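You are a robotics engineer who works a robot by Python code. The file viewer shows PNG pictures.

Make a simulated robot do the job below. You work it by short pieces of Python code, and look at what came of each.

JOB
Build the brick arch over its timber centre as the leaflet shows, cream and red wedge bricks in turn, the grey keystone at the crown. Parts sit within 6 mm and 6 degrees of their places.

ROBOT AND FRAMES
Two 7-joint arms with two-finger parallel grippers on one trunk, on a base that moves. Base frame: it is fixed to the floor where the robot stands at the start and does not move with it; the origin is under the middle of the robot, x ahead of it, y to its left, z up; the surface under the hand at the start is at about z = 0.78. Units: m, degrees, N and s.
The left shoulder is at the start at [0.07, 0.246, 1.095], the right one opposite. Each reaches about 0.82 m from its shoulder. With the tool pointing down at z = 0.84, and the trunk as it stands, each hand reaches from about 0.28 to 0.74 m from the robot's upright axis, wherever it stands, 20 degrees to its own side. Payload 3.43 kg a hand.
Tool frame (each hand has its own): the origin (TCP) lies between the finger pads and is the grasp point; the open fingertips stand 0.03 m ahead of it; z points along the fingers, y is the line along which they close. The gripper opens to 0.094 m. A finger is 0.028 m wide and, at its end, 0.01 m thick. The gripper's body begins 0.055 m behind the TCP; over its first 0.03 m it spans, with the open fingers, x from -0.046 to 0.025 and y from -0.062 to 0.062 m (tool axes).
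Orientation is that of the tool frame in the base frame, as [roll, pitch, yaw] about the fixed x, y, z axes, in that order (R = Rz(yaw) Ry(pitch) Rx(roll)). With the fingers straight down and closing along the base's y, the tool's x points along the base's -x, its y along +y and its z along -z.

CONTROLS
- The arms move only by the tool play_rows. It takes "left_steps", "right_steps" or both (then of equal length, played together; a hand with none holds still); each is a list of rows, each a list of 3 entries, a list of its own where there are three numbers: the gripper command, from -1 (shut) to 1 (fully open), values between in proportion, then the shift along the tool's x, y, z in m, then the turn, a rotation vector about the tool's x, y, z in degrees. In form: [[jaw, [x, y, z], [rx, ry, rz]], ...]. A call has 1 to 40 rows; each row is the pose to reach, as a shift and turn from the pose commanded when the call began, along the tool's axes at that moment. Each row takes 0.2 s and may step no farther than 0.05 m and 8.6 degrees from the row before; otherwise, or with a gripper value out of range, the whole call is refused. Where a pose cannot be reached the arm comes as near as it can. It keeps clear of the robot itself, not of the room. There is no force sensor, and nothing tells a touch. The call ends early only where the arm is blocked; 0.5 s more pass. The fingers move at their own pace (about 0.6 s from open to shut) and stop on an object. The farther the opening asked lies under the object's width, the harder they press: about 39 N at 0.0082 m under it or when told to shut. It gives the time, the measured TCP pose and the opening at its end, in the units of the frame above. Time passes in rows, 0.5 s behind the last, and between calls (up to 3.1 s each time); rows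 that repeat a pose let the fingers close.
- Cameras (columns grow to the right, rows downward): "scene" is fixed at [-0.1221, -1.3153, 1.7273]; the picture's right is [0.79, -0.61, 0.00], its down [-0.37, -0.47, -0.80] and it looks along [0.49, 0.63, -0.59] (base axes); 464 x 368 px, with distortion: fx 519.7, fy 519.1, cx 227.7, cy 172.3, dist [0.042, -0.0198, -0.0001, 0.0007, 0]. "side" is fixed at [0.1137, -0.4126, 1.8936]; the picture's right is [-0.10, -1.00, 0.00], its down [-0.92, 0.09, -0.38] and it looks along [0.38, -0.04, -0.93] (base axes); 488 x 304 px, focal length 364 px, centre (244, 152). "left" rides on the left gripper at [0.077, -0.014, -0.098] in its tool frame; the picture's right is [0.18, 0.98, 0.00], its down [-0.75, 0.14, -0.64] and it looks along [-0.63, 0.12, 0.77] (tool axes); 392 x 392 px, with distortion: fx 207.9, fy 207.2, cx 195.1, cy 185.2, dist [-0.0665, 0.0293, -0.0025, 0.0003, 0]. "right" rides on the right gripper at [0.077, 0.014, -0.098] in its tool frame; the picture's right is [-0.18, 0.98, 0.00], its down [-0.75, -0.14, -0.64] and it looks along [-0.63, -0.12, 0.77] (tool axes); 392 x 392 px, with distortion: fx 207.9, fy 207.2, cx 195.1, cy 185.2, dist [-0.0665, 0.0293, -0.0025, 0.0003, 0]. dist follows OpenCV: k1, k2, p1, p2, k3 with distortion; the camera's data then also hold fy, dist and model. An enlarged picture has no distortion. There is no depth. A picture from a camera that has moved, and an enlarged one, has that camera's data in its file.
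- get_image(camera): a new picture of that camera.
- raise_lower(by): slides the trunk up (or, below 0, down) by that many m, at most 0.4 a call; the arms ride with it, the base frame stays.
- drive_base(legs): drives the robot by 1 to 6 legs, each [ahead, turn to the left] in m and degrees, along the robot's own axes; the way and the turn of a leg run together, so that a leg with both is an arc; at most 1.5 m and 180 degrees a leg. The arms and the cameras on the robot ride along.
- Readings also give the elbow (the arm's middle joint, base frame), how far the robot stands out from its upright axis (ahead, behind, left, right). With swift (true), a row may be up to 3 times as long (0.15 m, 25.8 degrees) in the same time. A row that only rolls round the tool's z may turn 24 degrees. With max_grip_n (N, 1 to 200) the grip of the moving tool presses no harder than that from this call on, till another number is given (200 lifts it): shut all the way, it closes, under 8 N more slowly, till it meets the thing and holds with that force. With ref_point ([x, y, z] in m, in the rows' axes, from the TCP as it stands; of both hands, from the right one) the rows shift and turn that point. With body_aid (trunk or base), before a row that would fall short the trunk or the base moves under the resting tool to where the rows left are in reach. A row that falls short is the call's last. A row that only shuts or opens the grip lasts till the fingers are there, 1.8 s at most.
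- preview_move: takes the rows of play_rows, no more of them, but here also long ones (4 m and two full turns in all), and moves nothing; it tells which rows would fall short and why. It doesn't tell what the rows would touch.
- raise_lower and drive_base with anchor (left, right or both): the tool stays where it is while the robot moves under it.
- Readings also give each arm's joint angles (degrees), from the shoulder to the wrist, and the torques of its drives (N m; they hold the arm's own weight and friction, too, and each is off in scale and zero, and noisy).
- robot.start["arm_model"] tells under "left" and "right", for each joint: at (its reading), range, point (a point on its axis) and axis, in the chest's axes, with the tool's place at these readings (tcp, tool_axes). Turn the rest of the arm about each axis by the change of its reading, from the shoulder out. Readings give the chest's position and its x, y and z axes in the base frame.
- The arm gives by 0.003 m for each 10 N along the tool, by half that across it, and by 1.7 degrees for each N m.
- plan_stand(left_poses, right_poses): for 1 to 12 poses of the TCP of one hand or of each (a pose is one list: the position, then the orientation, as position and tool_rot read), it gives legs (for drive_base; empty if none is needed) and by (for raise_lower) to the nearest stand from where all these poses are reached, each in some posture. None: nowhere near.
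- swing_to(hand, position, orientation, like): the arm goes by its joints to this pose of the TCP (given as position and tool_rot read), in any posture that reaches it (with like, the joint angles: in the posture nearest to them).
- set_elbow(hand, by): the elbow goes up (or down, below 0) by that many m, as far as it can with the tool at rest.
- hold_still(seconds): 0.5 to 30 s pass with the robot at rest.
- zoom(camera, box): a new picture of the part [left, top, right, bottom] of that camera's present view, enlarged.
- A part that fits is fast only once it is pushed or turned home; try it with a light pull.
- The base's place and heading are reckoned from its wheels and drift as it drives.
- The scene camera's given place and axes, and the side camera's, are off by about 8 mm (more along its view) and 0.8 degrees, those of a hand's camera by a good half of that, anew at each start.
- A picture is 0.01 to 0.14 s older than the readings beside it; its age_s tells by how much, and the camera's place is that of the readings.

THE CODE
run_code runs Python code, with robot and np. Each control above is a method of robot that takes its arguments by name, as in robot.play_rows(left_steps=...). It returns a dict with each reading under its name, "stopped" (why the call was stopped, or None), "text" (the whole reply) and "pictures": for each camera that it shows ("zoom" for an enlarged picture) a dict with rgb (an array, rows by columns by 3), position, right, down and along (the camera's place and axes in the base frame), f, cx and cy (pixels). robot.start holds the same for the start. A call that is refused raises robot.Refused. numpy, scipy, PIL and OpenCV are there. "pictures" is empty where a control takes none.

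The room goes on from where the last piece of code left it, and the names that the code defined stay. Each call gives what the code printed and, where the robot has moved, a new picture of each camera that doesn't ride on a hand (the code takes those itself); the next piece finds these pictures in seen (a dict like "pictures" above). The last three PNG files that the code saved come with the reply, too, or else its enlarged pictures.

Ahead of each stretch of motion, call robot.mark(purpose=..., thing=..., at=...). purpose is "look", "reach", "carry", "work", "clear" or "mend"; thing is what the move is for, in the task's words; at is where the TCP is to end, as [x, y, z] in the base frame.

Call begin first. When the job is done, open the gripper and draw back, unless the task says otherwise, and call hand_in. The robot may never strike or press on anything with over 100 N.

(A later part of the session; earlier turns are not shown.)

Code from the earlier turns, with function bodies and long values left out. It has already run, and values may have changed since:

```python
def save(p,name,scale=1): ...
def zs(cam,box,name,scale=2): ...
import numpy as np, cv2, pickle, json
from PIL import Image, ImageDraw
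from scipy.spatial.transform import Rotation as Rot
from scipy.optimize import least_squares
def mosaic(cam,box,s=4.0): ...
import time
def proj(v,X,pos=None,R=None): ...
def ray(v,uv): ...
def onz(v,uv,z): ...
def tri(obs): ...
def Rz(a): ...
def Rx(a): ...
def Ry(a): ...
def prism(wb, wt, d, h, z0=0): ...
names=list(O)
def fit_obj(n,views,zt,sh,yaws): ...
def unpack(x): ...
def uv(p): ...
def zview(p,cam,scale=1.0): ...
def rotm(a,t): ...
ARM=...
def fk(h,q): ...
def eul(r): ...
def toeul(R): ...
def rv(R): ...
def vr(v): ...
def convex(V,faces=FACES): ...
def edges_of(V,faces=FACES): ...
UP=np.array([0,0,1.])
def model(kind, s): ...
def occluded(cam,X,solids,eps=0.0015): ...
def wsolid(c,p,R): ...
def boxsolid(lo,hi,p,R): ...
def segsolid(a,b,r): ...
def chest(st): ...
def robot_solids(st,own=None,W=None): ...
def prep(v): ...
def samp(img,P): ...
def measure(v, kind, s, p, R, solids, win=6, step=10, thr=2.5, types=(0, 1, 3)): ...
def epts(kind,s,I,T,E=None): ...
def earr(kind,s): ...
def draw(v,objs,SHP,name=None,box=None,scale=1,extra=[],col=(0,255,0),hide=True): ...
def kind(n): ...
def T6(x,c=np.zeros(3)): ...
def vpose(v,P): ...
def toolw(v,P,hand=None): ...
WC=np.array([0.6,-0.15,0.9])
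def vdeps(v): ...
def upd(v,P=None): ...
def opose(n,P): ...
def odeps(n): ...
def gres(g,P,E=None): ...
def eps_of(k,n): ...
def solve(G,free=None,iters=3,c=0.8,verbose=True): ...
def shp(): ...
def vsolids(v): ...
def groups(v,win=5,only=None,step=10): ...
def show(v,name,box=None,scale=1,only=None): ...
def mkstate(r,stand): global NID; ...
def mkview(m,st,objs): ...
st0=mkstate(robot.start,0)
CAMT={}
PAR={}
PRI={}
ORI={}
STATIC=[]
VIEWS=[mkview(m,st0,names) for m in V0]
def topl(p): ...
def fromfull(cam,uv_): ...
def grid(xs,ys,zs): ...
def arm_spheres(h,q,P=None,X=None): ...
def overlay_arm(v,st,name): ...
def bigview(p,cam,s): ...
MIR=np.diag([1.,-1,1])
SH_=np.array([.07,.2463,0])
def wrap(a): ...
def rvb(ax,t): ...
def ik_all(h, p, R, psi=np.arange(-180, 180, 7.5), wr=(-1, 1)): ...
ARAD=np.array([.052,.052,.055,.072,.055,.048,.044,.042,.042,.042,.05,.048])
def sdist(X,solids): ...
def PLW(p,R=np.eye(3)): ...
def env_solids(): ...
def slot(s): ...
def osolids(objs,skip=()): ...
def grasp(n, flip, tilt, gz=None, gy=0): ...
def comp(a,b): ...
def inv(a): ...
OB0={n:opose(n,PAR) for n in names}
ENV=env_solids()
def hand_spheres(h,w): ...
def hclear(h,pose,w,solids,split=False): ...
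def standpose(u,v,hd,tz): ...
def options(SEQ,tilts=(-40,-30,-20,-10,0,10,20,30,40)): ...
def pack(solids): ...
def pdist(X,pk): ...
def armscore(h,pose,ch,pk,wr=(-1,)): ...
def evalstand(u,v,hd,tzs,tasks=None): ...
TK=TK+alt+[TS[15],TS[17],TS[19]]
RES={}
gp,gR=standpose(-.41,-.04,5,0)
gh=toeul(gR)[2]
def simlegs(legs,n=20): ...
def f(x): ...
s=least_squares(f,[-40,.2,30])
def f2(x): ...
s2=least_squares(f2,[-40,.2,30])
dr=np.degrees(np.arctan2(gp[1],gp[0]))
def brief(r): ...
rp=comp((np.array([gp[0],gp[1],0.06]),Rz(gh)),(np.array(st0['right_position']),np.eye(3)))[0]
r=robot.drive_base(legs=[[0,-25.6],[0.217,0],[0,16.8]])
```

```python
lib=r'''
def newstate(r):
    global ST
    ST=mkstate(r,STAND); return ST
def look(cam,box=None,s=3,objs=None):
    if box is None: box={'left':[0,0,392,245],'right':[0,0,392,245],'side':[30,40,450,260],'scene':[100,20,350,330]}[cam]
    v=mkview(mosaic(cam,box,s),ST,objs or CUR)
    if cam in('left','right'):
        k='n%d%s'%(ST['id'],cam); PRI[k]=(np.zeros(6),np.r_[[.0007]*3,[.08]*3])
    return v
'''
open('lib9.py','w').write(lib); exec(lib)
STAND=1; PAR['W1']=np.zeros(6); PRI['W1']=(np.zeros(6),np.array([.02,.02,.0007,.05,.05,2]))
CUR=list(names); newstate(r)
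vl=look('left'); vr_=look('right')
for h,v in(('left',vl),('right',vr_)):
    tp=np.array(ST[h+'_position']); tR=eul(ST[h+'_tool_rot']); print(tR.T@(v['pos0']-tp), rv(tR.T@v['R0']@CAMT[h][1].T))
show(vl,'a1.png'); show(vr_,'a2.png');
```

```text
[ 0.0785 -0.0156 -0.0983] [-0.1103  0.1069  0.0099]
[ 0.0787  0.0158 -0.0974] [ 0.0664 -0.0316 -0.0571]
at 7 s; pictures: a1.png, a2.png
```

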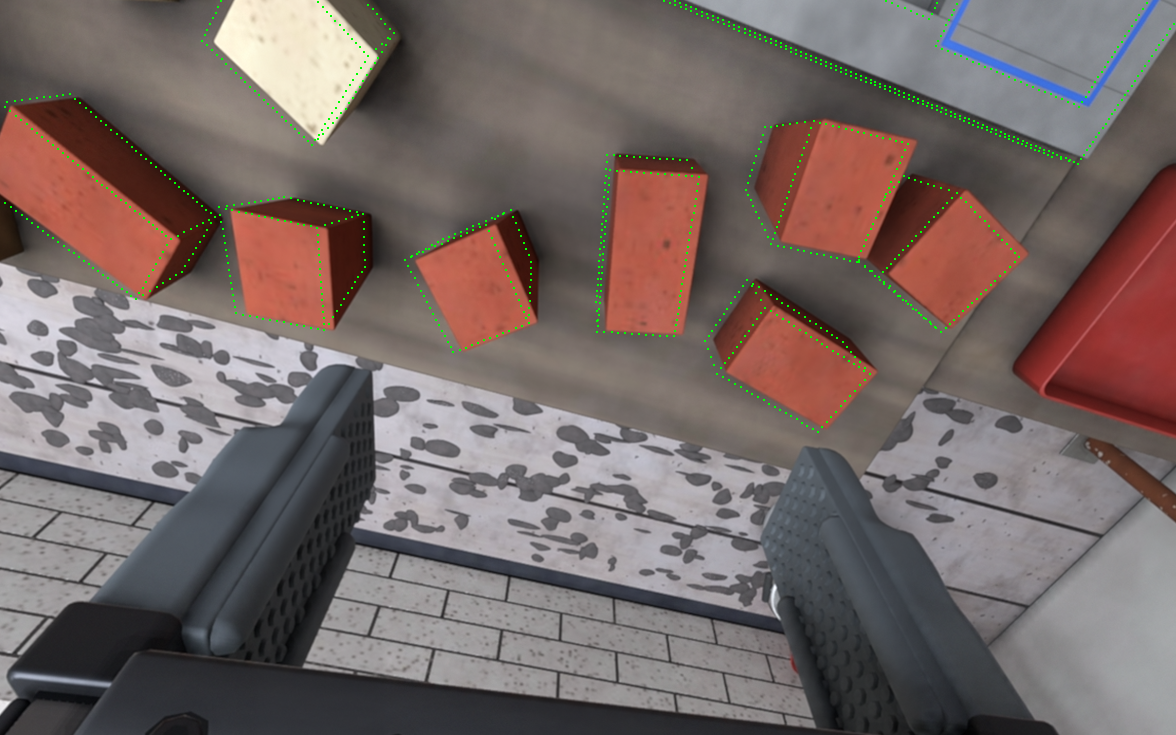

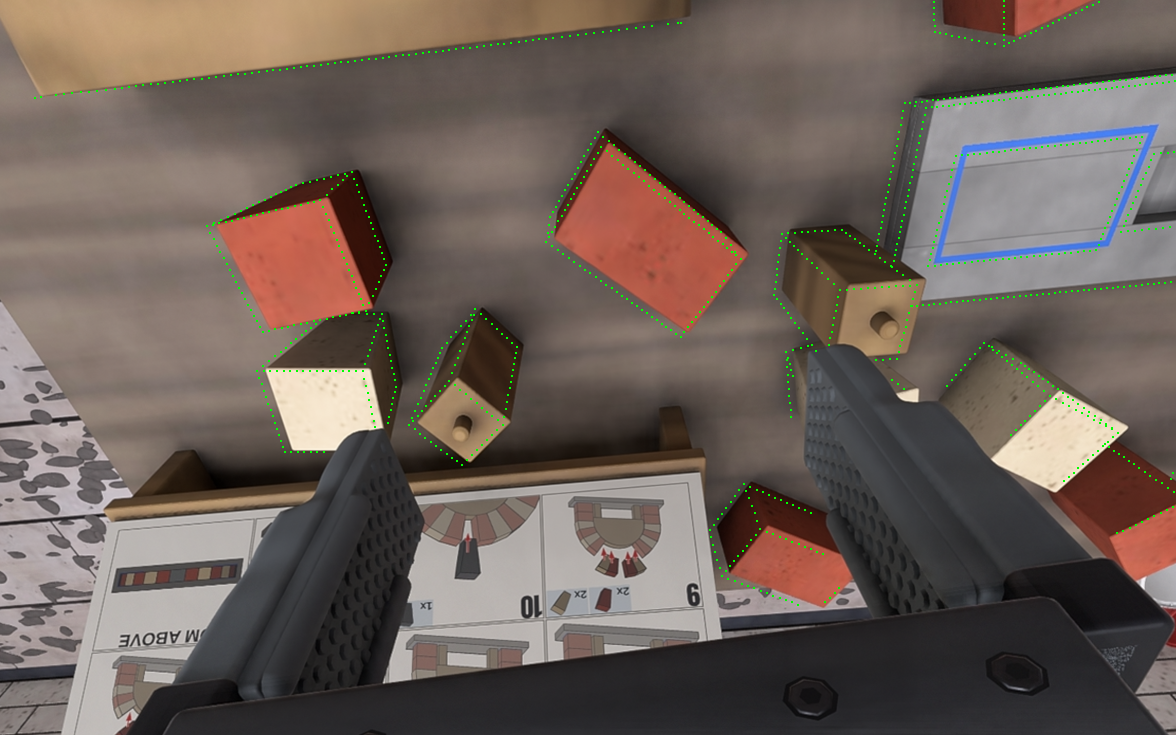

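```python
lib=r'''
def camtool(v):
    tR=v['R0']@v['cR'].T; return v['pos0']-tR@v['cpos'],tR
def camdiff(v):
    h=v['cam']; st=v['st']; p,R=camtool(v); return np.r_[p-st[h+'_position'],rv(R@eul(st[h+'_tool_rot']).T)]
ALPHA=0.5; NSIG=np.r_[[.0008]*3,[.06]*3]
def setn(v):
    if v['cam'] in('left','right'):
        k='n%d%s'%(v['st']['id'],v['cam']); PRI[k]=(ALPHA*camdiff(v),NSIG)
def look(cam,box=None,s=3,objs=None):
    if box is None: box={'left':[0,0,392,245],'right':[0,0,392,245],'side':[30,40,450,260],'scene':[100,20,350,330]}[cam]
    v=mkview(mosaic(cam,box,s),ST,objs or CUR); setn(v)
    if cam in('left','right'):
        k='n%d%s'%(ST['id'],cam); PAR[k]=PRI[k][0].copy()
    return upd(v)
def nk(v): return 'n%d%s'%(v['st']['id'],v['cam'])
'''
open('lib9.py','a').write(lib); exec(lib)
for v in VIEWS+[vl,vr_]: setn(v)
for win in(18,12,7,4):
    Gn=groups(vl,win)+groups(vr_,win); sd=solve(Gn,free=['W1',nk(vl),nk(vr_)],c=win/5)
print(PAR['W1'],PAR[nk(vl)],PAR[nk(vr_)])
VIEWS+=[vl,vr_]
GG={id(v):groups(v,4) for v in VIEWS}
sd=solve(sum(GG.values(),[]))
for k in PAR:
    if k[0]!='o' or k=='o_PL': print(k,PAR[k],sd[k])
for v in VIEWS[2:]: print(camdiff(v))
```

```text
n 1089 med 0.633 inl 0.775
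n 1045 med 0.244 inl 0.867
n 1032 med 0.195 inl 0.922
n 1065 med 0.193 inl 0.949
[ 0.0028 -0.0054  0.0004 -0.0223 -0.0304 -0.3058] [-0.0016  0.0001  0.0004  0.0678  0.0381 -0.009 ] [ 0.      0.0002 -0.0001 -0.0564 -0.0427 -0.0159]
n 5146 med 0.198 inl 0.97
cam_side [-0.0007  0.0007 -0.002   0.4633  0.0194 -0.1566] [0.0024 0.0024 0.0032 0.0458 0.0398 0.1688]
cam_scene [-0.0002  0.0053 -0.0025  0.0732 -0.4612  0.4174] [0.0039 0.0043 0.0028 0.0238 0.0293 0.1686]
cam_left [ 0.0002  0.0028  0.0013  0.0648 -0.0109 -0.0324] [0.0024 0.0025 0.002  0.0594 0.0697 0.1722]
cam_right [-0.0005 -0.0042 -0.0028 -0.535  -0.2401  0.1474] [0.0022 0.0022 0.002  0.0596 0.0608 0.1718]
W0 [ 0. -0. -0.  0.  0.  0.] [0. 0. 0. 0. 0. 0.]
zt [0.7796] [0.0025]
s_wedge [0.0376 0.0624 0.0556 0.0995] [0.0001 0.0001 0.0001 0.0002]
s_key [0.0375 0.0694 0.0556 0.1293] [0.0002 0.0003 0.0003 0.0003]
s_pier [0.0998 0.0556 0.0642] [0.0002 0.0001 0.0001]
s_post [0.0396 0.1196] [0.0001 0.0002]
s_PL [0.5726 0.1105 0.0299 0.1266 0.0417 0.018  0.2109 0.1047 0.0606] [0.0011 0.0002 0.0001 0.0002 0.0001 0.005  0.0004 0.0002 0.0001]
s_CB [0.1591 0.0437 0.0302 0.1586] [0.0003 0.0001 0.0002 0.0003]
o_PL [  0.6036  -0.1531 -13.8017] [0.0025 0.0024 0.1696]
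n0left [ 0.0009 -0.0008 -0.0006 -0.0023  0.009  -0.0021] [0.0007 0.0007 0.0006 0.0514 0.0536 0.0519]
n0right [-0.0005  0.0002  0.0001  0.0277  0.0201  0.0096] [0.0007 0.0007 0.0006 0.0508 0.0512 0.0518]
W1 [ 0.0028 -0.0056  0.0002 -0.019  -0.0219 -0.3208] [0.0011 0.0011 0.0005 0.0409 0.0428 0.061 ]
n1left [-0.0011 -0.0005  0.0001  0.0599  0.0354 -0.003 ] [0.0007 0.0007 0.0006 0.0515 0.0541 0.0522]
n1right [-0.0005  0.0009 -0.     -0.0482 -0.0352  0.0163] [0.0007 0.0007 0.0006 0.0513 0.0513 0.052 ]
[ 0.0014 -0.0017 -0.001  -0.      0.      0.    ]
[-0.0007  0.0007  0.0003 -0.     -0.      0.    ]
[-0.0018 -0.0012  0.0002  0.1242  0.0903 -0.0099]
[-0.0013  0.002  -0.0006 -0.07   -0.0219  0.0572]
at 7 s; pictures: none, as the robot has not moved
```

```python
lib=r'''
HELD={}
def opose(n,P,v=None):
    x=P['o_'+n]
    if len(x)==3: return np.array([x[0],x[1],P['zt'][0]]),Rz(x[2])
    loc=(x[:3].copy(),vr(x[3:6])@ORI[n])
    if n in HELD: return comp(toolw(v or dict(st=ST),P,HELD[n]),loc)
    return loc
def odeps(n,v=None):
    d=['o_'+n,'s_'+kind(n)]+(['zt'] if len(PAR['o_'+n])==3 else [])
    if n in HELD: d+=['W%d'%v['st']['stand'],'n%d%s'%(v['st']['id'],HELD[n])]
    return d
def gres(g,P,E=None):
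    v=g['v']; n=g['n']; pos,R=vpose(v,P); p,oR=opose(n,P,v)
    if E is None: E=earr(kind(n),P['s_'+kind(n)])
    X=epts(None,None,g['I'],g['T'],E)@oR.T+p
    return ((proj(v,X,pos,R)-g['U'])*g['N']).sum(1)
def vsolids(v):
    st=v['st']; S=robot_solids(st,v['cam'],T6(PAR['W%d'%st['stand']],WC))
    for n in v['objs']:
        p,R=opose(n,PAR,v); S+=[wsolid(c,p,R) for c in model(kind(n),PAR['s_'+kind(n)])[1]]
    return S+STATIC
def groups(v,win=5,only=None,step=10):
    upd(v); S=vsolids(v); G=[]
    for n in (only or v['objs']):
        p,R=opose(n,PAR,v); m=measure(v,kind(n),PAR['s_'+kind(n)],p,R,S,win=win,step=step)
        if m is not None: G.append(dict(v=v,n=n,I=m[0],T=m[1],U=m[2],N=m[3]))
    return G
def show(v,name,box=None,scale=1,only=None):
    upd(v); return draw(v,{n:opose(n,PAR,v) for n in (only or v['objs'])},shp(),name,box,scale,extra=vsolids(v))
def WW(): return T6(PAR['W%d'%STAND],WC)
def readw(h,st=None):
    st=st or ST; return comp(WW(),(np.array(st[h+'_position']),eul(st[h+'_tool_rot'])))
def chestw(): return comp(WW(),chest(ST))
def cmdw(h): return comp(WW(),CMD[h])
def jaw(w): return float(np.clip(2*w/.094-1,-1,1))
def shift(pose,d): return pose[0]+np.asarray(d,float),pose[1]
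def tshift(pose,d): return pose[0]+pose[1]@np.asarray(d,float),pose[1]
def slerp(Ra,Rb,t): return vr(rv(Rb@Ra.T)*t)@Ra
def dense(wps,blend=.05):
    # wps: list of poses; corners are rounded; gives dense poses
    n=len(wps); D=[]
    def lerp(a,b,t): return a[0]+(b[0]-a[0])*t,slerp(a[1],b[1],t)
    Ls=[max(np.linalg.norm(wps[i+1][0]-wps[i][0]),np.linalg.norm(rv(wps[i+1][1]@wps[i][1].T))/180,1e-6) for i in range(n-1)]
    bl=np.broadcast_to(blend,(n,)).copy() if np.ndim(blend)==0 else np.r_[0,blend,0]
    fr=[(0 if i==0 else min(bl[i]/Ls[i],.5 if i<n-2 else .6),0 if i==n-2 else min(bl[i+1]/Ls[i],.5 if i>0 else .6)) for i in range(n-1)]
    for i in range(n-1):
        for t in np.linspace(fr[i][0],1-fr[i][1],30): D.append(lerp(wps[i],wps[i+1],t))
        if i<n-2:
            a=lerp(wps[i],wps[i+1],1-fr[i][1]); b=wps[i+1]; c=lerp(wps[i+1],wps[i+2],fr[i+1][0])
            for t in np.linspace(0,1,22)[1:-1]: D.append(lerp(lerp(a,b,t),lerp(b,c,t),t))
    return D
def path(wps,blend=.05,vmax=.042,wmax=7.6,v0=.010,v1=.006,acc=.010,n=None):
    D=dense(wps,blend); P=np.array([d[0] for d in D]); Rr=Rot.from_matrix(np.array([d[1] for d in D]))
    dp=np.linalg.norm(np.diff(P,axis=0),axis=1); dr=np.degrees((Rr[1:]*Rr[:-1].inv()).magnitude())
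    ds=np.maximum(np.maximum(dp,dr*vmax/wmax),1e-9); s=np.r_[0,np.cumsum(ds)]; sm=np.linspace(0,s[-1],2000); mid=(sm[1:]+sm[:-1])/2
    vel=np.minimum(vmax,np.minimum(np.sqrt(v0**2*.25+2*acc*mid),np.sqrt(v1**2*.25+2*acc*.6*(s[-1]-mid))))
    tt=np.r_[0,np.cumsum(np.diff(sm)/vel)]; N=n or max(1,int(np.ceil(tt[-1]))); out=[]
    for x in np.interp(np.arange(1,N+1)/N*tt[-1],tt,sm):
        i=min(np.searchsorted(s,x,'right')-1,len(ds)-1); t=min(1,(x-s[i])/ds[i]); out.append((P[i]+(P[i+1]-P[i])*t,slerp(D[i][1],D[i+1][1],t)))
    out[-1]=wps[-1]; return out
def rows_of(h,poses,jaws):
    c=cmdw(h); jaws=np.broadcast_to(jaws,(len(poses),))
    return [[float(j),[float(a) for a in (c[1].T@(p-c[0])).round(5)],[float(a) for a in rv(c[1].T@R).round(3)]] for (p,R),j in zip(poses,jaws)]
def psi_of(h,q):
    _,_,P,_=fk(h,q); E=P[3].copy(); W=P[5].copy(); E=E+0
    A=ARM[h]
    if h=='right': E=MIR@E; W=MIR@W
    n=(W-SH_)/np.linalg.norm(W-SH_); up=UP-(UP@n)*n; up/=np.linalg.norm(up); e=E-SH_
    return np.degrees(np.arctan2(e@np.cross(up,n),e@up))
def curobjs(): return {n:opose(n,PAR) for n in CUR if n not in HELD}
def part_points(n):
    V=model(kind(n),PAR['s_'+kind(n)]); return np.concatenate([np.linspace(a,b,5) for a,b,_,_,_ in V[0]])
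def simulate(h,poses,q0=None,ch=None,pref=None,pk=None):
    ch=ch or chestw(); q=np.array(ST[h+'_joint angles'] if q0 is None else q0,float); ps=psi_of(h,q); out=[]
    for pose in poses:
        p,R=comp(inv(ch),pose); r=ik_all(h,p,R,ps+np.arange(-40,40.1,2.5))
        if r is None: out.append(None); continue
        P_,Q,S,m=r; d=Q-q; cost=(d**2).sum(1)+400*np.clip(1-m/15,0,None)**2
        if pref is not None: cost=cost+0.3*(P_-pref)**2
        i=np.argmin(cost); jump=abs(d[i]).max(); q=Q[i]; ps=P_[i]; Sw=S@ch[1].T+ch[0]; cl=cw=9
        if pk is not None:
            near=(abs(P_-ps)<=25)&(np.sign(Q[:,5])==np.sign(q[5])); cl=(pdist(Sw[i],pk)-ARAD).min(); cw=(pdist(Sw[near],pk)-ARAD).min()
        out.append(dict(q=q,psi=ps,m=m[i],jump=jump,cl=cl,cw=cw,S=Sw[i]))
    return out
def other_spheres(h):
    o='left' if h=='right' else 'right'; ch=chestw(); A=arm_spheres(o,ST[o+'_joint angles']); A[:,:3]=A[:,:3]@ch[1].T+ch[0]
    Hs,_=hand_spheres(o,.094); c=cmdw(o); Hs[:,:3]=Hs[:,:3]@c[1].T+c[0]; return np.r_[A,Hs]
def check(h,poses,w,held=None,skip=(),q0=None,ch=None,pref=None,objs=None,verbose=True,other=True):
    ob=objs or curobjs(); sol=osolids(ob,skip)+env_solids(); pk=pack(sol); sim=simulate(h,poses,q0,ch,pref,pk); ws=np.broadcast_to(w,(len(poses),))
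    OS=other_spheres(h) if other is True else other; L=[]
    for i,(pose,s) in enumerate(zip(poses,sim)):
        Hs,nf=hand_spheres(h,ws[i]); X=Hs[:,:3]@pose[1].T+pose[0]; d=pdist(X,pk)-Hs[:,3]; hp=9
        if held is not None:
            o=comp(pose,held[1]); hp=pdist(part_points(held[0])@o[1].T+o[0],pk).min()
        if s is None: L.append([i,d[:nf].min(),d[nf:].min(),hp]+[np.nan]*13); continue
        A=np.r_[np.c_[s['S'],ARAD],np.c_[X,Hs[:,3]]]; oo=9 if OS is None else (np.linalg.norm(A[:,None,:3]-OS[None,:,:3],axis=2)-A[:,None,3]-OS[None,:,3]).min()
        L.append([i,d[:nf].min(),d[nf:].min(),hp,s['cl'],s['cw'],oo,s['psi'],s['m'],s['jump'],*s['q']])
    L=np.array(L,float); L[:,1:7]=np.minimum(L[:,1:7]*1000,999)
    if verbose:
        print(h,'  i fing body held  arm armW othr  psi marg jump   q')
        for l in (L if verbose is True else L[sorted({*range(0,len(L),verbose),len(L)-1,*np.nanargmin(L[:,[1,2,4,5,6,8]],0)})]): print('     '+' '.join('%4.0f'%a for a in l))
    return L
def preview(**kw):
    a={h+'_steps':rows_of(h,*x) for h,x in kw.items()}; return robot.preview_move(**a)['text']
LOG=[]
def play(extra={},**kw):
    a={h+'_steps':rows_of(h,*x) for h,x in kw.items()}
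    r=robot.play_rows(**a,**extra); newstate(r)
    for h,x in kw.items():
        CMD[h]=comp(inv(WW()),x[0][-1]); JAW[h]=np.broadcast_to(x[1],(len(x[0]),))[-1]
        e=readw(h); c=cmdw(h); er=np.r_[e[0]-c[0],rv(e[1]@c[1].T)]; LOG.append((h,ST['id'],er,CMD[h]))
        print(h,'t',r['clock'],'stop',r['stopped'],'err mm',(er[:3]*1000).round(1),'deg',er[3:].round(2),'w',r[h+'_width'],'psi %.0f'%psi_of(h,r[h+'_joint angles']),'q',r[h+'_joint angles'],'chest z',r['chest position'][2])
    if r['stopped'] or 'short' in r['text']: print(r['text'])
    return r
def mark(purpose,thing,pose): robot.mark(purpose=purpose,thing=thing,at=[round(float(a),4) for a in comp(inv(WW()),pose)[0]])
'''
open('lib10.py','w').write(lib); exec(lib)
src=open('lib5.py').read(); a=src.index('def solve'); b=src.index('def shp')
sv=src[a:b].replace("vdeps(g['v'])+odeps(g['n'])","dict.fromkeys(vdeps(g['v'])+odeps(g['n'],g['v']))"); exec(sv); open('lib10.py','a').write(sv)
pp,pR=opose('PL',PAR); STATIC=env_solids()[3:]
CMD={};JAW={'left':1,'right':1}
for h in('left','right'): CMD[h]=comp(inv(WW()),toolw(dict(st=ST),PAR,h))
print(topl(chestw()[0]), [psi_of(h,ST[h+'_joint angles']) for h in CMD])
ob=curobjs()
for fl in range(4): print(fl,toeul(comp(ob['A'],grasp('A',fl,0))[1]))
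print(toeul(cmdw('right')[1]))
```

```text
[-0.4071 -0.0392  0.3747] [np.float64(45.79294321008652), np.float64(-13.904375453562942)]
0 [180.       0.     164.7875]
1 [-180.        0.     -105.2125]
2 [180.       0.     -15.2125]
3 [180.       0.      74.7875]
[-179.9415   -0.0339  171.5953]
at 7 s; pictures: none, as the robot has not moved
```

```python
gA=grasp('A',0,0); pkA=comp(ob['A'],gA); preA=shift(pkA,[0,0,.05])
pr=path([cmdw('right'),shift(pkA,[0,0,.12]),preA],blend=.08)
Lw=PLW([.08,.36,.36],Rz(0)@eul([180,0,180])); 
pl_=path([cmdw('left'),Lw]); print(len(pr),len(pl_))
N=max(len(pr),len(pl_)); pr=path([cmdw('right'),shift(pkA,[0,0,.12]),preA],blend=.08,n=N); pl_=path([cmdw('left'),Lw],n=N)
check('right',pr,.075,verbose=3); check('left',pl_,.094,verbose=3)
sp=slot('pL'); plA=comp((sp[0],sp[1]@Rz(90)),gA); print(toeul(plA[1]))
p2=path([preA,pkA]); p3=path([pkA,shift(pkA,[0,0,.13]),shift(plA,[0,0,.1]),shift(plA,[0,0,.028])],blend=.06)
check('right',pr+p2+p3,.05,held=('A',inv(gA)),skip=['A'],verbose=3,other=None)
print(preview(right=(pr+p2+p3[::2],.6)))
print(preview(left=(pl_,1)))
```

```text
12 15
right   i fing body held  arm armW othr  psi marg jump   q
        0  139  220  999  270  251  268  -19    3    5  167  -11  -50  114   41  -78  -34
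        3  115  193  999  266  259  228  -26    7    3  161  -16  -47  119   48  -74  -35
        6   92  160  999  226  224  217  -24    7    4  161  -16  -32  123   47  -61  -26
        9   34  119  999  185  182  193  -19   11    3  156  -12  -22  124   42  -48  -20
       11   18   88  999  166  163  181  -19   12    2  151  -11  -20  124   44  -42  -23
       12   18   78  999  160  157  177  -19   13    2  149  -10  -20  123   45  -40  -25
       14   18   66  999  153  150  172  -19   13    1  147  -10  -20  123   46  -39  -27
left   i fing body held  arm armW othr  psi marg jump   q
        0  251  330  999  238  229  299   46   12    6  125  -11   61   34    1 -125   85
        3  243  324  999  244  229  343   51   31    9  130    8   62   60   -8 -115   81
        6  257  312  999  242  222  411   58   36    6  134   28   59   79  -15 -112   74
        7  251  306  999  241  230  418   61   35    6  135   34   57   82  -17 -112   71
        9  242  327  999  243  242  429   66   33    4  137   44   54   86  -21 -113   65
       12  233  318  999  254  235  438   73   33    2  137   53   55   87  -24 -118   62
       14  230  315  999  256  235  439   73   32    1  138   54   53   86  -25 -118   59
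[180.       0.     166.1983]
right   i fing body held  arm armW othr  psi marg jump   q
        0  141  220   82  270  255  999  -19    3    5  167  -11  -50  114   41  -78  -34
        3  120  193   75  266  260  999  -26    7    3  161  -16  -47  119   48  -74  -35
        6  104  160   62  226  224  999  -24    7    4  161  -16  -32  123   47  -61  -26
        9   68  123   39  185  182  999  -19   11    3  156  -12  -22  124   42  -48  -20
       12   39  107   31  160  157  999  -19   13    2  149  -10  -20  123   45  -40  -25
       15   38   92   26  150  146  999  -19   13    1  146  -10  -20  123   47  -37  -28
       17   28   64   14  134  130  999  -19   14    2  141   -9  -19  122   50  -33  -32
       18   28   55    5  128  125  999  -19   15    2  140   -8  -19  121   51  -32  -34
       19   28   50    0  126  123  999  -19   15    1  139   -8  -19  121   51  -32  -35
       21   29   79   26  142  139  999  -19   14    3  144   -9  -20  123   48  -35  -30
       24   89  140   33  198  196  999  -19    8    8  161  -15  -16  125   41  -51  -12
       27   89  144   47  205  205  999  -19    3    7  166  -20    4  123   41  -51    8
       30   65  139   58  226  226  999  -11    3    9  163  -20   22  113   30  -52   35
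       33   78  133   54  220  220  999    1    1   12  151  -22   36   95   14  -58   63
       35   58  143   53  201  201  999   14    0    6  139  -23   43   83   -0  -62   79
       36   55  123   42  180  180  999   19    0    7  133  -23   45   82   -7  -62   83
       39   53   88    8  159  159  999   31    4    3  123  -19   49   81  -23  -63   92
right hand would fall short: row 28 (row 28: the arm would meet the robot's body; short by 0.022 m and 0.0 degrees; another posture of the arm reaches the last pose; with body_aid the robot looks for a place from which the rows are in reach)
every row is in reach
at 7 s; pictures: scene, side
```

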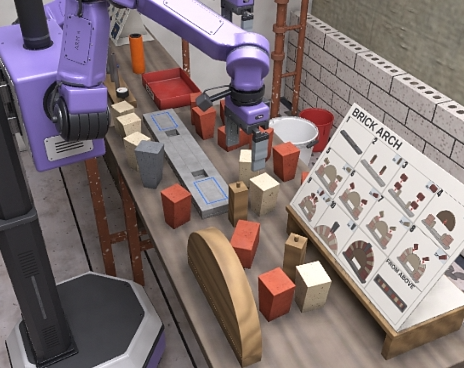

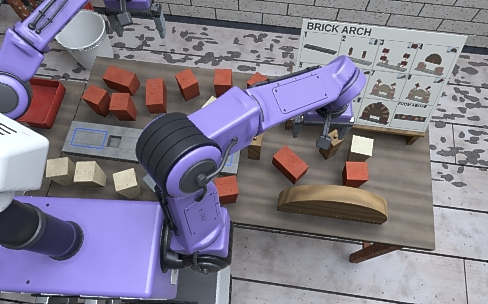

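```python
lib=r'''
def ikq(h,pose,psi,near=None,ch=None):
    p,R=comp(inv(ch or chestw()),pose); r=ik_all(h,p,R,np.array([float(psi)]))
    if r is None: return None
    near=ST[h+'_joint angles'] if near is None else near
    return r[1][np.argmin(((r[1]-near)**2).sum(1))]
def jcheck(h,q1,w=.094,held=None,skip=(),n=11,q0=None):
    q0=np.array(ST[h+'_joint angles'] if q0 is None else q0); ch=chestw(); pk=pack(osolids(curobjs(),skip)+env_solids()); OS=other_spheres(h)
    for t in np.linspace(0,1,n):
        q=q0+(q1-q0)*t; p,R,P,X=fk(h,q); pose=comp(ch,(p,R)); A=arm_spheres(h,q,P,X); A[:,:3]=A[:,:3]@ch[1].T+ch[0]; Hs,_=hand_spheres(h,w); Hs[:,:3]=Hs[:,:3]@pose[1].T+pose[0]; hp=.999
        if held is not None:
            o=comp(pose,held[1]); hp=pdist(part_points(held[0])@o[1].T+o[0],pk).min()
        B=np.r_[A,Hs]
        print('%.1f'%t,topl(pose[0]).round(3),toeul(pose[1]).round(),'hand %.0f arm %.0f held %.0f other %.0f'%((pdist(Hs[:,:3],pk)-Hs[:,3]).min()*1e3,(pdist(A[:,:3],pk)-A[:,3]).min()*1e3,hp*1e3,1e3*(np.linalg.norm(B[:,None,:3]-OS[None,:,:3],axis=2)-B[:,None,3]-OS[None,:,3]).min()))
def swing(h,pose,like):
    o=comp(inv(WW()),pose)
    r=robot.swing_to(hand=h,position=[float(a) for a in o[0]],orientation=[float(a) for a in toeul(o[1])],like=[float(a) for a in like]); newstate(r); CMD[h]=o
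    e=readw(h); er=np.r_[e[0]-pose[0],rv(e[1]@pose[1].T)]; LOG.append((h,ST['id'],er,CMD[h]))
    print(h,'t',r['clock'],'stop',r['stopped'],'err mm',(er[:3]*1000).round(1),'deg',er[3:].round(2),'psi %.0f'%psi_of(h,r[h+'_joint angles']),'q',r[h+'_joint angles'],'chest z',r['chest position'][2]); return r
'''
open('lib11.py','w').write(lib); exec(lib)
for ps in (0,15,30,45,60,75):
    print(ps,ikq('right',shift(pkA,[0,0,.07]),ps),ikq('right',shift(plA,[0,0,.03]),ps))
qA=ikq('right',shift(pkA,[0,0,.07]),40); jcheck('right',qA)
```

```text
0 [155.7772   5.9934 -13.0663 123.5724   9.3614 -36.5675   1.8124] None
15 [158.3934  19.6923  -8.0822 123.5724 -16.8629 -40.0189  24.8193] None
30 [159.9221  33.5588  -3.2025 123.5724 -35.3619 -48.9661  43.0801] [123.7954 -19.309   48.2613  80.769  -21.4865 -62.4255  91.0885]
45 [160.0709  47.4914   2.27   123.5724 -46.7752 -61.143   56.1616] [115.2601 -13.0063  56.7634  80.769  -35.0185 -70.3902 101.122 ]
60 [157.5348  61.3487   9.9177 123.5724 -53.5429 -75.1647  65.9692] [106.0357  -8.0412  65.9584  80.769  -45.7054 -80.2285 109.3411]
75 [145.9914  74.6574  26.2679 123.5724 -57.2707 -90.4472  74.0973] [ 96.2121  -4.6433  75.7551  80.769  -54.1825 -91.3452 116.0721]
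0.0 [-0.025 -0.484  0.355] [180.  -0. 172.] hand 139 arm 189 held 999 other 283
0.1 [-0.029 -0.478  0.321] [179.  -6. 170.] hand 106 arm 189 held 999 other 301
0.2 [-0.032 -0.47   0.29 ] [180. -11. 168.] hand 77 arm 189 held 999 other 308
0.3 [-0.033 -0.461  0.263] [-179.  -14.  167.] hand 59 arm 189 held 999 other 299
0.4 [-0.031 -0.449  0.238] [-178.  -16.  167.] hand 53 arm 189 held 999 other 285
0.5 [-0.028 -0.435  0.217] [-177.  -17.  167.] hand 49 arm 189 held 999 other 270
0.6 [-0.021 -0.419  0.198] [-176.  -16.  167.] hand 39 arm 178 held 999 other 255
0.7 [-0.011 -0.4    0.183] [-176.  -13.  167.] hand 26 arm 170 held 999 other 241
0.8 [ 0.    -0.379  0.172] [-176.  -10.  167.] hand 14 arm 165 held 999 other 230
0.9 [ 0.014 -0.357  0.166] [-178.   -5.  166.] hand 13 arm 164 held 999 other 220
1.0 [ 0.03  -0.333  0.165] [-180.    0.  165.] hand 27 arm 165 held 999 other 213
at 7 s; pictures: none, as the robot has not moved
```

```python
Lw=PLW([.08,.36,.33],eul([180,0,185]))
pl_=path([cmdw('left'),Lw]); mark('reach','the first pier brick (left hand waits beside it, clear of the sockets)',Lw)
play(left=(pl_,1))
top=shift(pkA,[0,0,.12]); qA=ikq('right',top,45); jcheck('right',qA,n=6)
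mark('reach','the first timber post',pkA)
swing('right',top,qA)
```

```text
left t 10.7 stop None err mm [1.3 0.1 2.2] deg [-0.23 -0.09 -0.12] w 0.0941 psi 72 q [137.3, 54.6, 49.8, 88.6, -28.2, -111.8, 60.9] chest z 1.154
0.0 [-0.025 -0.484  0.356] [-180.   -0.  172.] hand 140 arm 189 held 999 other 373
0.2 [-0.033 -0.464  0.297] [178. -10. 169.] hand 84 arm 189 held 999 other 377
0.4 [-0.034 -0.438  0.254] [179. -16. 168.] hand 57 arm 189 held 999 other 377
0.6 [-0.023 -0.408  0.224] [-179.  -16.  168.] hand 58 arm 189 held 999 other 377
0.8 [-0.001 -0.372  0.21 ] [-178.  -10.  167.] hand 44 arm 184 held 999 other 377
1.0 [ 0.03  -0.333  0.215] [-180.    0.  165.] hand 51 arm 189 held 999 other 377
right t 13.0 stop None err mm [ 0.5 -0.5 -0. ] deg [-0.09  0.1  -0.11] psi 44 q [168.1, 44.8, 1.5, 123.2, -37.2, -67.5, 53.9] chest z 1.154
at 13 s; pictures: scene, side
```

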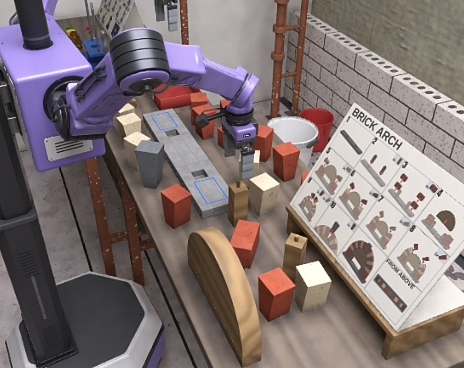

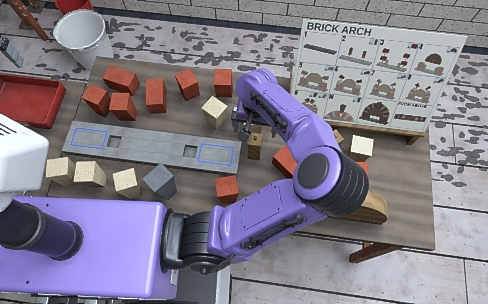

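```python
lib=r'''
def addviews(vs,free=(),wins=(10,6,4),full=True):
    for win in wins:
        Gn=sum([groups(v,win) for v in vs],[]); solve(Gn,free=[nk(v) for v in vs if v['cam'] in('left','right')]+list(free),c=win/5,verbose=win==wins[-1],iters=2)
    for v in vs:
        GG[id(v)]=groups(v,4)
        if not any(v is w for w in VIEWS): VIEWS.append(v)
    if full: return solve(sum(GG.values(),[]),iters=2)
def calib(sd=None):
    for k in ('cam_left','cam_right','W1','zt','o_PL'): print(k,PAR[k],'' if sd is None else sd[k])
'''
open('lib11.py','a').write(lib); exec(lib)
vl=look('left'); vr_=look('right'); vs=look('side',s=4)
sd=addviews([vl,vr_,vs]); calib(sd)
print(camdiff(vl),PAR[nk(vl)]); print(camdiff(vr_),PAR[nk(vr_)])
show(vl,'a1.png'); show(vr_,'a2.png');
```

```text
n 1603 med 0.183 inl 0.951
n 6743 med 0.236 inl 0.964
cam_left [ 0.0003  0.0011  0.0015  0.0547 -0.0001  0.0036] [0.0022 0.0022 0.002  0.0542 0.0645 0.1181]
cam_right [-0.0004 -0.0046 -0.0027 -0.518  -0.2535  0.1748] [0.0021 0.0021 0.002  0.0515 0.0535 0.1189]
W1 [ 0.002  -0.0051 -0.0001 -0.0295 -0.0138 -0.3226] [0.0009 0.0009 0.0005 0.0381 0.0407 0.0535]
zt [0.7812] [0.0021]
o_PL [  0.6028  -0.1546 -13.8381] [0.0022 0.0022 0.1207]
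[ 0.0006 -0.001   0.0005  0.0326  0.048  -0.1825] [ 0.0004 -0.0001 -0.0002  0.036   0.0327 -0.0924]
[ 0.0007  0.0008  0.0004 -0.1291  0.0075  0.0389] [-0.0003  0.0003 -0.0002 -0.091   0.0095  0.0297]
at 13 s; pictures: a1.png, a2.png
```

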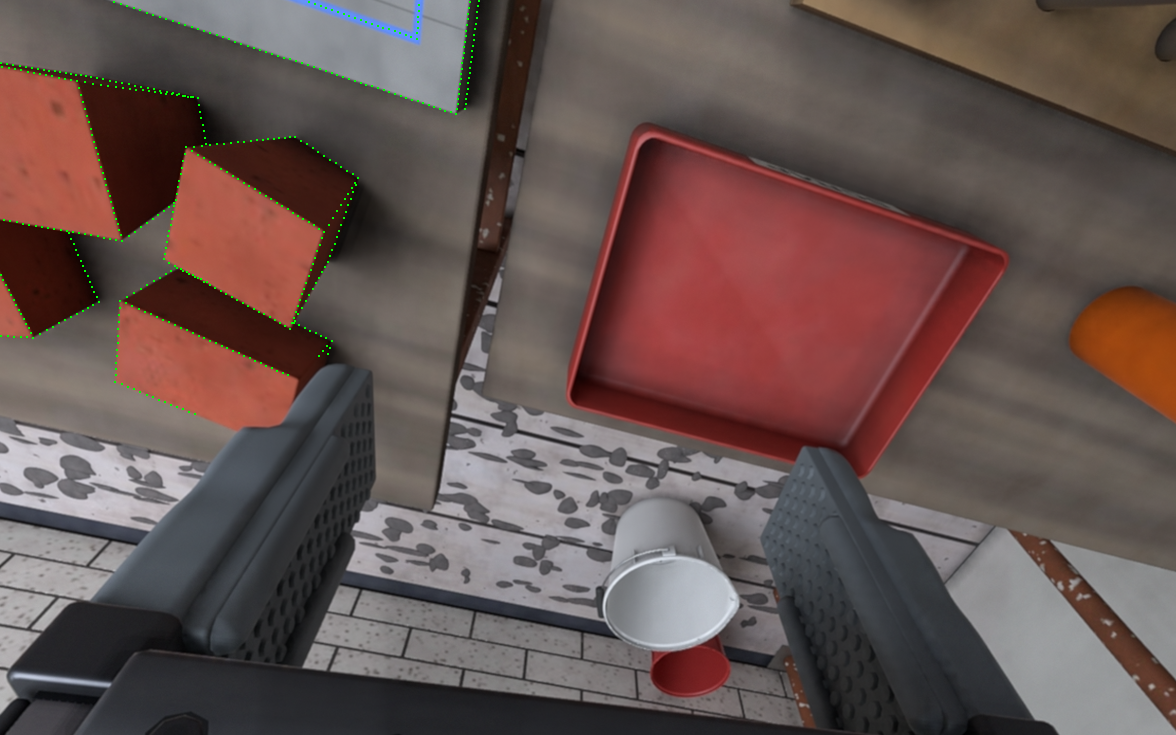

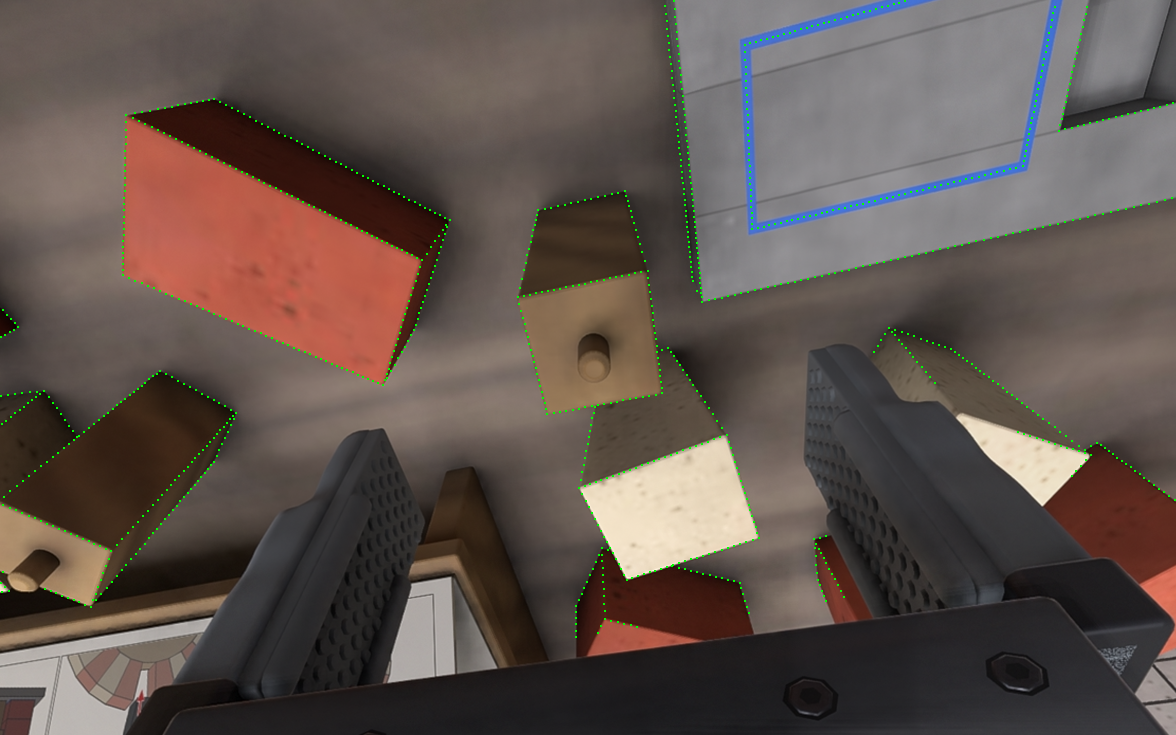

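```python
FT={'right':(VIEWS[3],[(512,453),(566,577),(1078,349),(1073,497)]),'left':(VIEWS[2],[(495,495),(500,640),(1073,597),(1014,721)])}
for h,(v,pts) in FT.items():
    cR=vr(PAR['cam_'+h][3:])@CAMT[h][1]
    def res(x):
        X=np.array([[x[3],-.047,.03],[-x[3],-.047,.03],[x[3],.047,.03],[-x[3],.047,.03]])
        return (proj(v,X,CAMT[h][0]+x[:3],cR)-pts).ravel()
    s=least_squares(res,[0,0,0,.013],x_scale=.001); print(h,s.x*1000,s.fun.round(1),PAR['cam_'+h][:3]*1000)
ims=[]
for h,(v,pts) in FT.items():
    for u,w in pts:
        c=cv2.resize(v['rgb'][w-30:w+30,u-30:u+30],None,fx=5,fy=5,interpolation=cv2.INTER_CUBIC); c=np.clip(c*1.5,0,255).astype(np.uint8); cv2.circle(c,(150,150),3,(0,255,0),1); ims.append(c)
Image.fromarray(np.vstack([np.hstack(ims[:4]),np.hstack(ims[4:])])).save('a1.png')
```

```text
right [-4.0784 -4.5193  1.3558 13.5414] [-0.8  0.1  1.1  1.2  0.4  0.3 -0.6 -1.5] [-0.4118 -4.5823 -2.7166]
left [-3.3097  0.3902  6.4192 13.4178] [-0.2  1.  -0.1  1.2 -0.1 -1.2  0.5 -1.2] [0.322  1.124  1.5185]
at 13 s; pictures: a1.png
```

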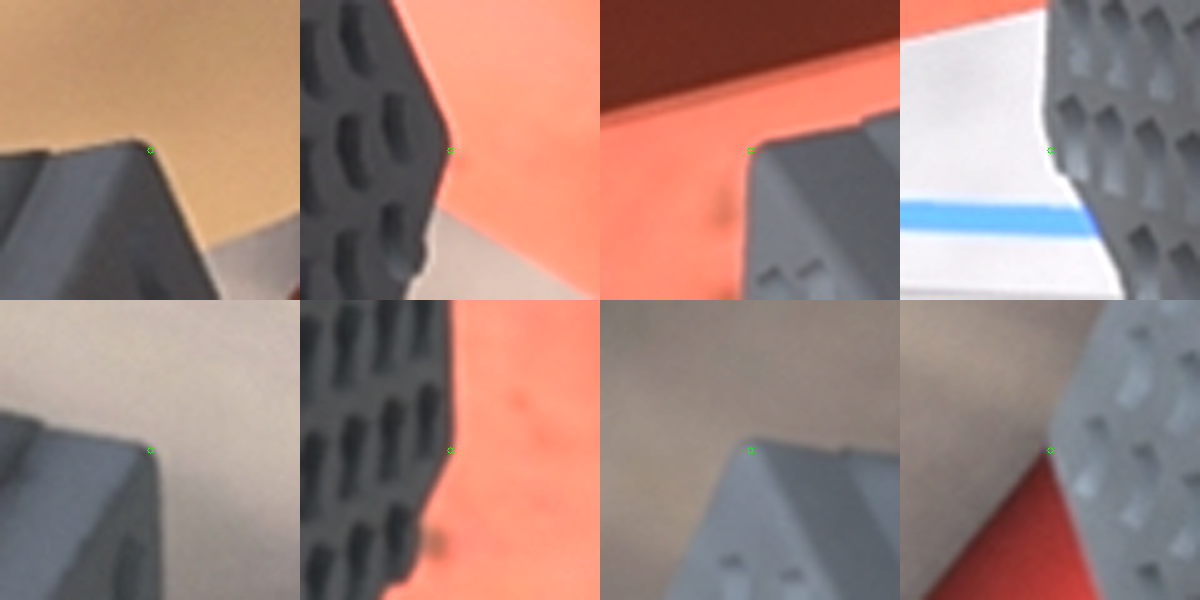

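```python
ob=curobjs(); gA=grasp('A',0,0); pkA=comp(ob['A'],gA)
p2=path([cmdw('right'),shift(pkA,[0,0,.06]),pkA])
check('right',p2,.07,verbose=3,skip=[])
mark('reach','the first timber post',pkA)
play(right=(p2+[pkA,pkA],[jaw(.07)]*(len(p2)+1)+[-1]))
```

```text
right   i fing body held  arm armW othr  psi marg jump   q
        0   42  127  999  190  190  442   44    3    1  167   45    1  124  -38  -66   54
        3   15   64  999  151  151  444   44   14    4  156   48    2  123  -50  -58   56
        4   15   45  999  132  132  445   44   18    4  152   48    3  123  -54  -56   57
        6   15   21  999  109  109  446   44   23    2  147   49    5  121  -58  -53   59
        7   15   17  999  104  104  446   44   23    1  146   49    5  121  -59  -52   59
right t 16.0 stop None err mm [-0.5 -0.3 -0.5] deg [-0.2   0.14 -0.09] w 0.0439 psi 39 q [146.1, 44.6, 3.2, 120.9, -56.4, -48.1, 56.5] chest z 1.154
at 16 s; pictures: scene, side
```

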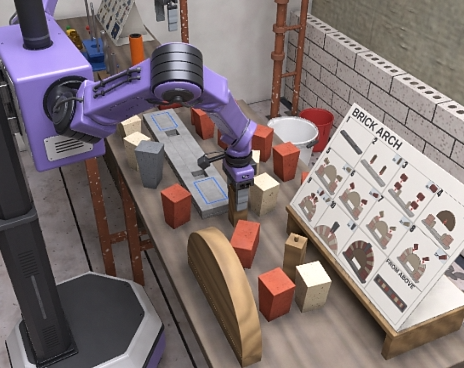

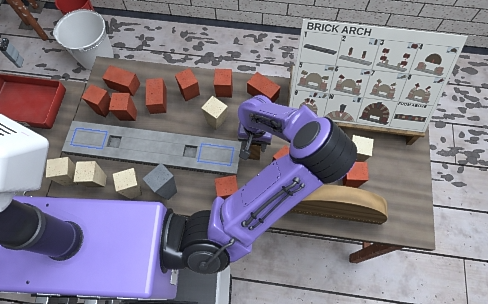

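```python
r=robot.get_image(camera='right'); print(r['text'])
lib=r'''
def hold(n,h,rel):
    m=n+'@h'; HELD[m]=h; ORI[m]=rel[1]; PAR['o_'+m]=np.r_[rel[0],0,0,0]
    PRI['o_'+m]=(PAR['o_'+m].copy(),np.array([.004,.002,.004,1,2,1])); CUR[CUR.index(n)]=m; return m
def relpose(m): x=PAR['o_'+m]; return x[:3].copy(),vr(x[3:])@ORI[m]
'''
open('lib11.py','a').write(lib); exec(lib)
m=hold('A','right',inv(gA))
v=look('right'); show(v,'a1.png');
```

```text
taken
at 16 s; pictures: a1.png
```

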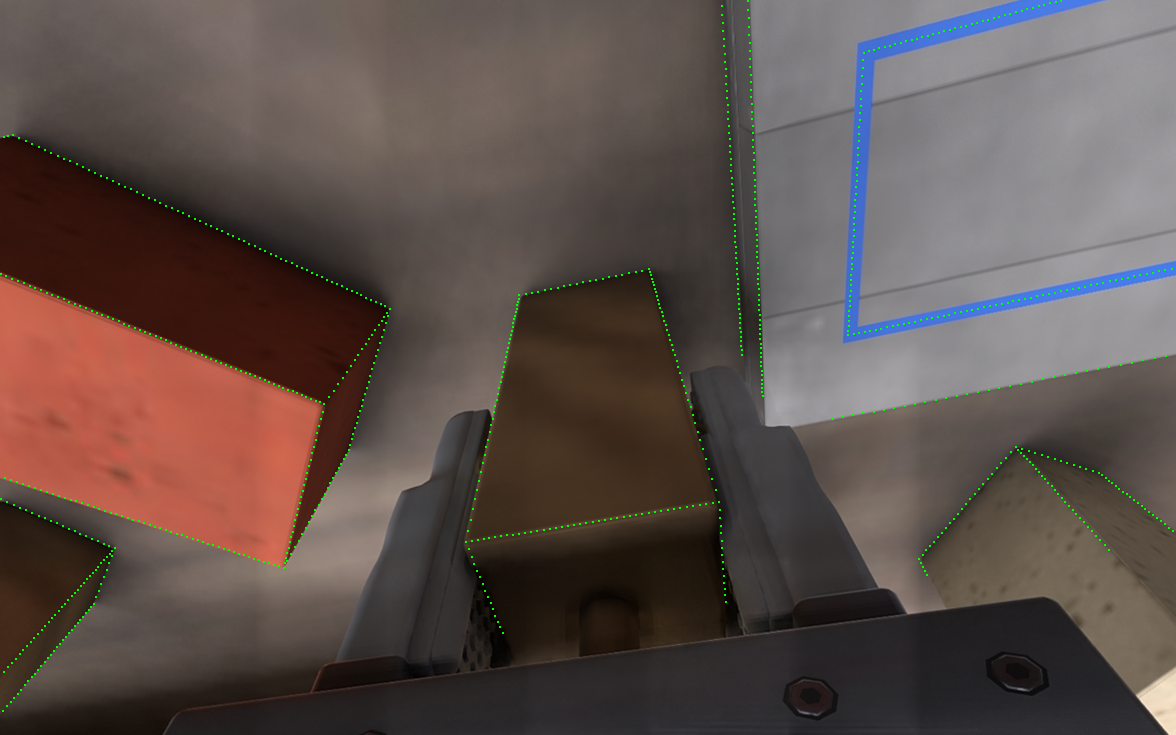

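```python
sd=addviews([v],free=['o_'+m],full=False); print(PAR['o_'+m],PAR[nk(v)],camdiff(v))
p=robot.zoom(camera='right',box=[125,100,275,250])['pictures']['zoom']
im=np.clip((np.asarray(p['rgb'])/255.)**0.55*255,0,255).astype(np.uint8); Image.fromarray(im).resize((1176,1176),Image.BICUBIC).save('a1.png')
cpos=CAMT['right'][0]+PAR['cam_right'][:3]; cR=vr(PAR['cam_right'][3:])@CAMT['right'][1]
vt=dict(v); vt['pos']=cpos; vt['R']=cR
for q in[(491,411),(692,374),(384,430),(808,352)]: print(onz(vt,q,.03))
```

```text
n 428 med 0.318 inl 0.864
[-0.0001  0.0007  0.095  -0.3797 -0.2146 -0.4716] [ 0.0005  0.0001 -0.0001 -0.0475 -0.1088  0.0209] [ 0.0012  0.0008  0.0009 -0.134  -0.148   0.0673]
[ 0.0151 -0.0229  0.03  ]
[0.0151 0.023  0.03  ]
[ 0.0152 -0.0488  0.03  ]
[0.0153 0.048  0.03  ]
at 16 s; pictures: a1.png
```

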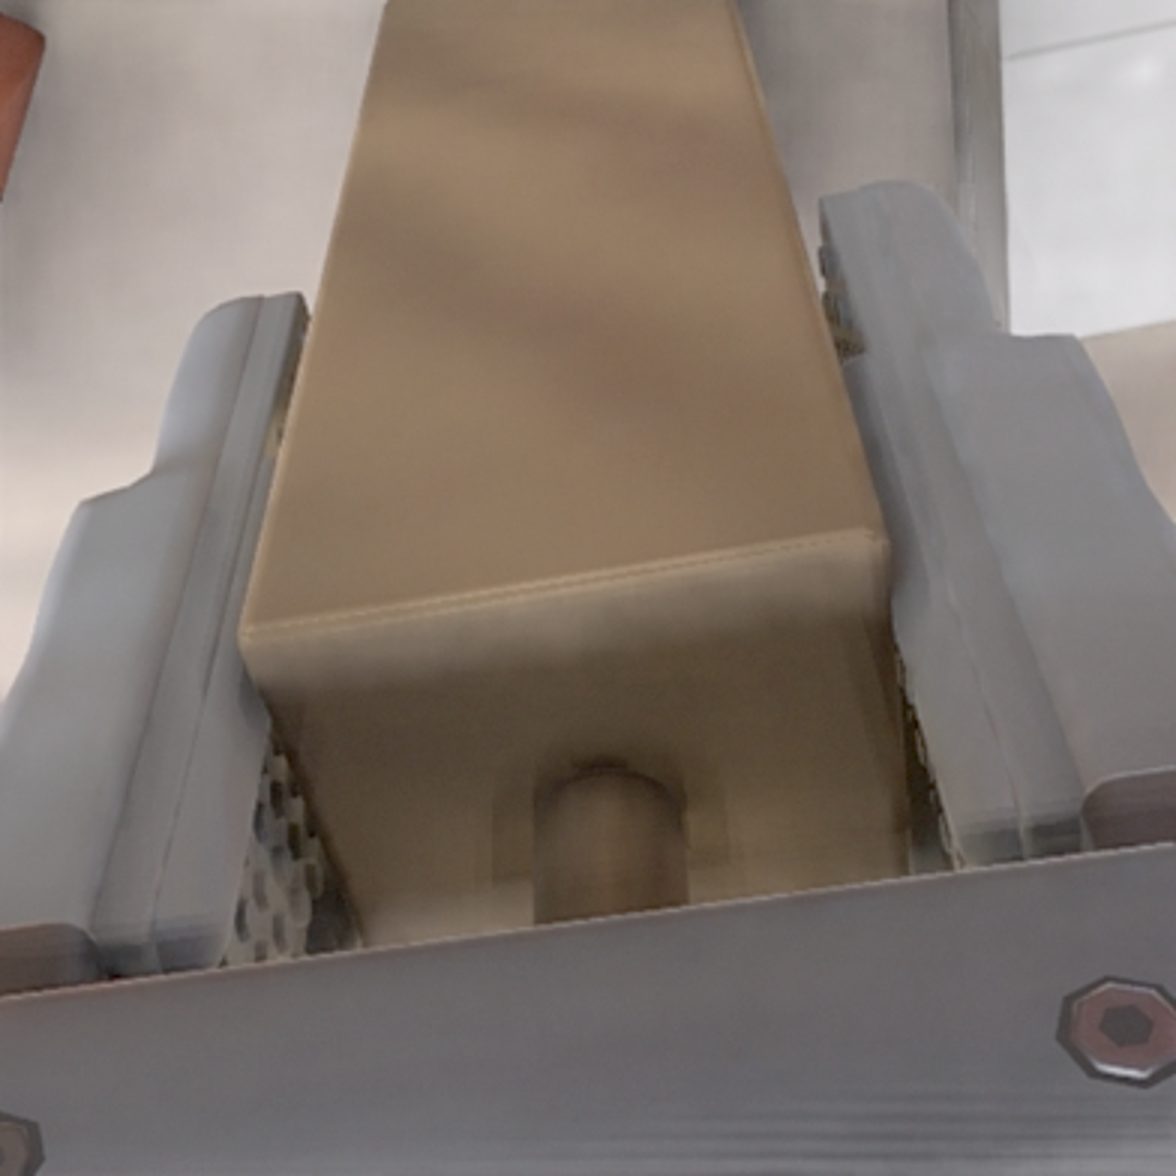

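```python
def target(m,s,sym=0,d=(0,0,0)):
    sp=slot(s); return comp((sp[0]+np.asarray(d,float),sp[1]@Rz(90*sym)),inv(relpose(m)))
hovA=target(m,'pL',1,[0,0,.028]); c=cmdw('right')
p3=path([c,shift(c,[0,0,.135]),shift(hovA,[0,0,.075]),hovA],blend=.05)
check('right',p3,.044,held=(m,relpose(m)),verbose=2)
print(preview(right=(p3,-1)))
```

```text
right   i fing body held  arm armW othr  psi marg jump   q
        0   30   60   10  136  136  442   39   21    3  149   44    2  121  -54  -49   55
        2   40  106   29  162  162  442   42   12    6  158   45    1  123  -46  -57   54
        4   95  143   33  201  201  441   44    3    6  167   44    6  124  -35  -69   57
        6   95  150   37  206  206  433   39   12    7  158   35   20  124  -32  -65   66
        8   84  147   68  225  225  372   34   19    6  151   24   32  121  -28  -62   74
       10   64  142   58  230  230  298   29   24    7  146   11   40  113  -22  -61   79
       12   83  139   55  226  226  218   27   22    6  141   -1   46  102  -17  -63   84
       14   77  133   53  220  220  147   27   11    7  135  -12   50   88  -14  -68   89
       16   54  123   43  181  181  125   32    7    4  126  -16   51   81  -20  -68   93
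       18   53   94   14  163  163  135   37    7    3  121  -16   52   81  -27  -67   96
       19   53   88    8  159  159  137   39    8    3  119  -15   53   81  -30  -68   98
every row is in reach
at 16 s; pictures: scene, side
```

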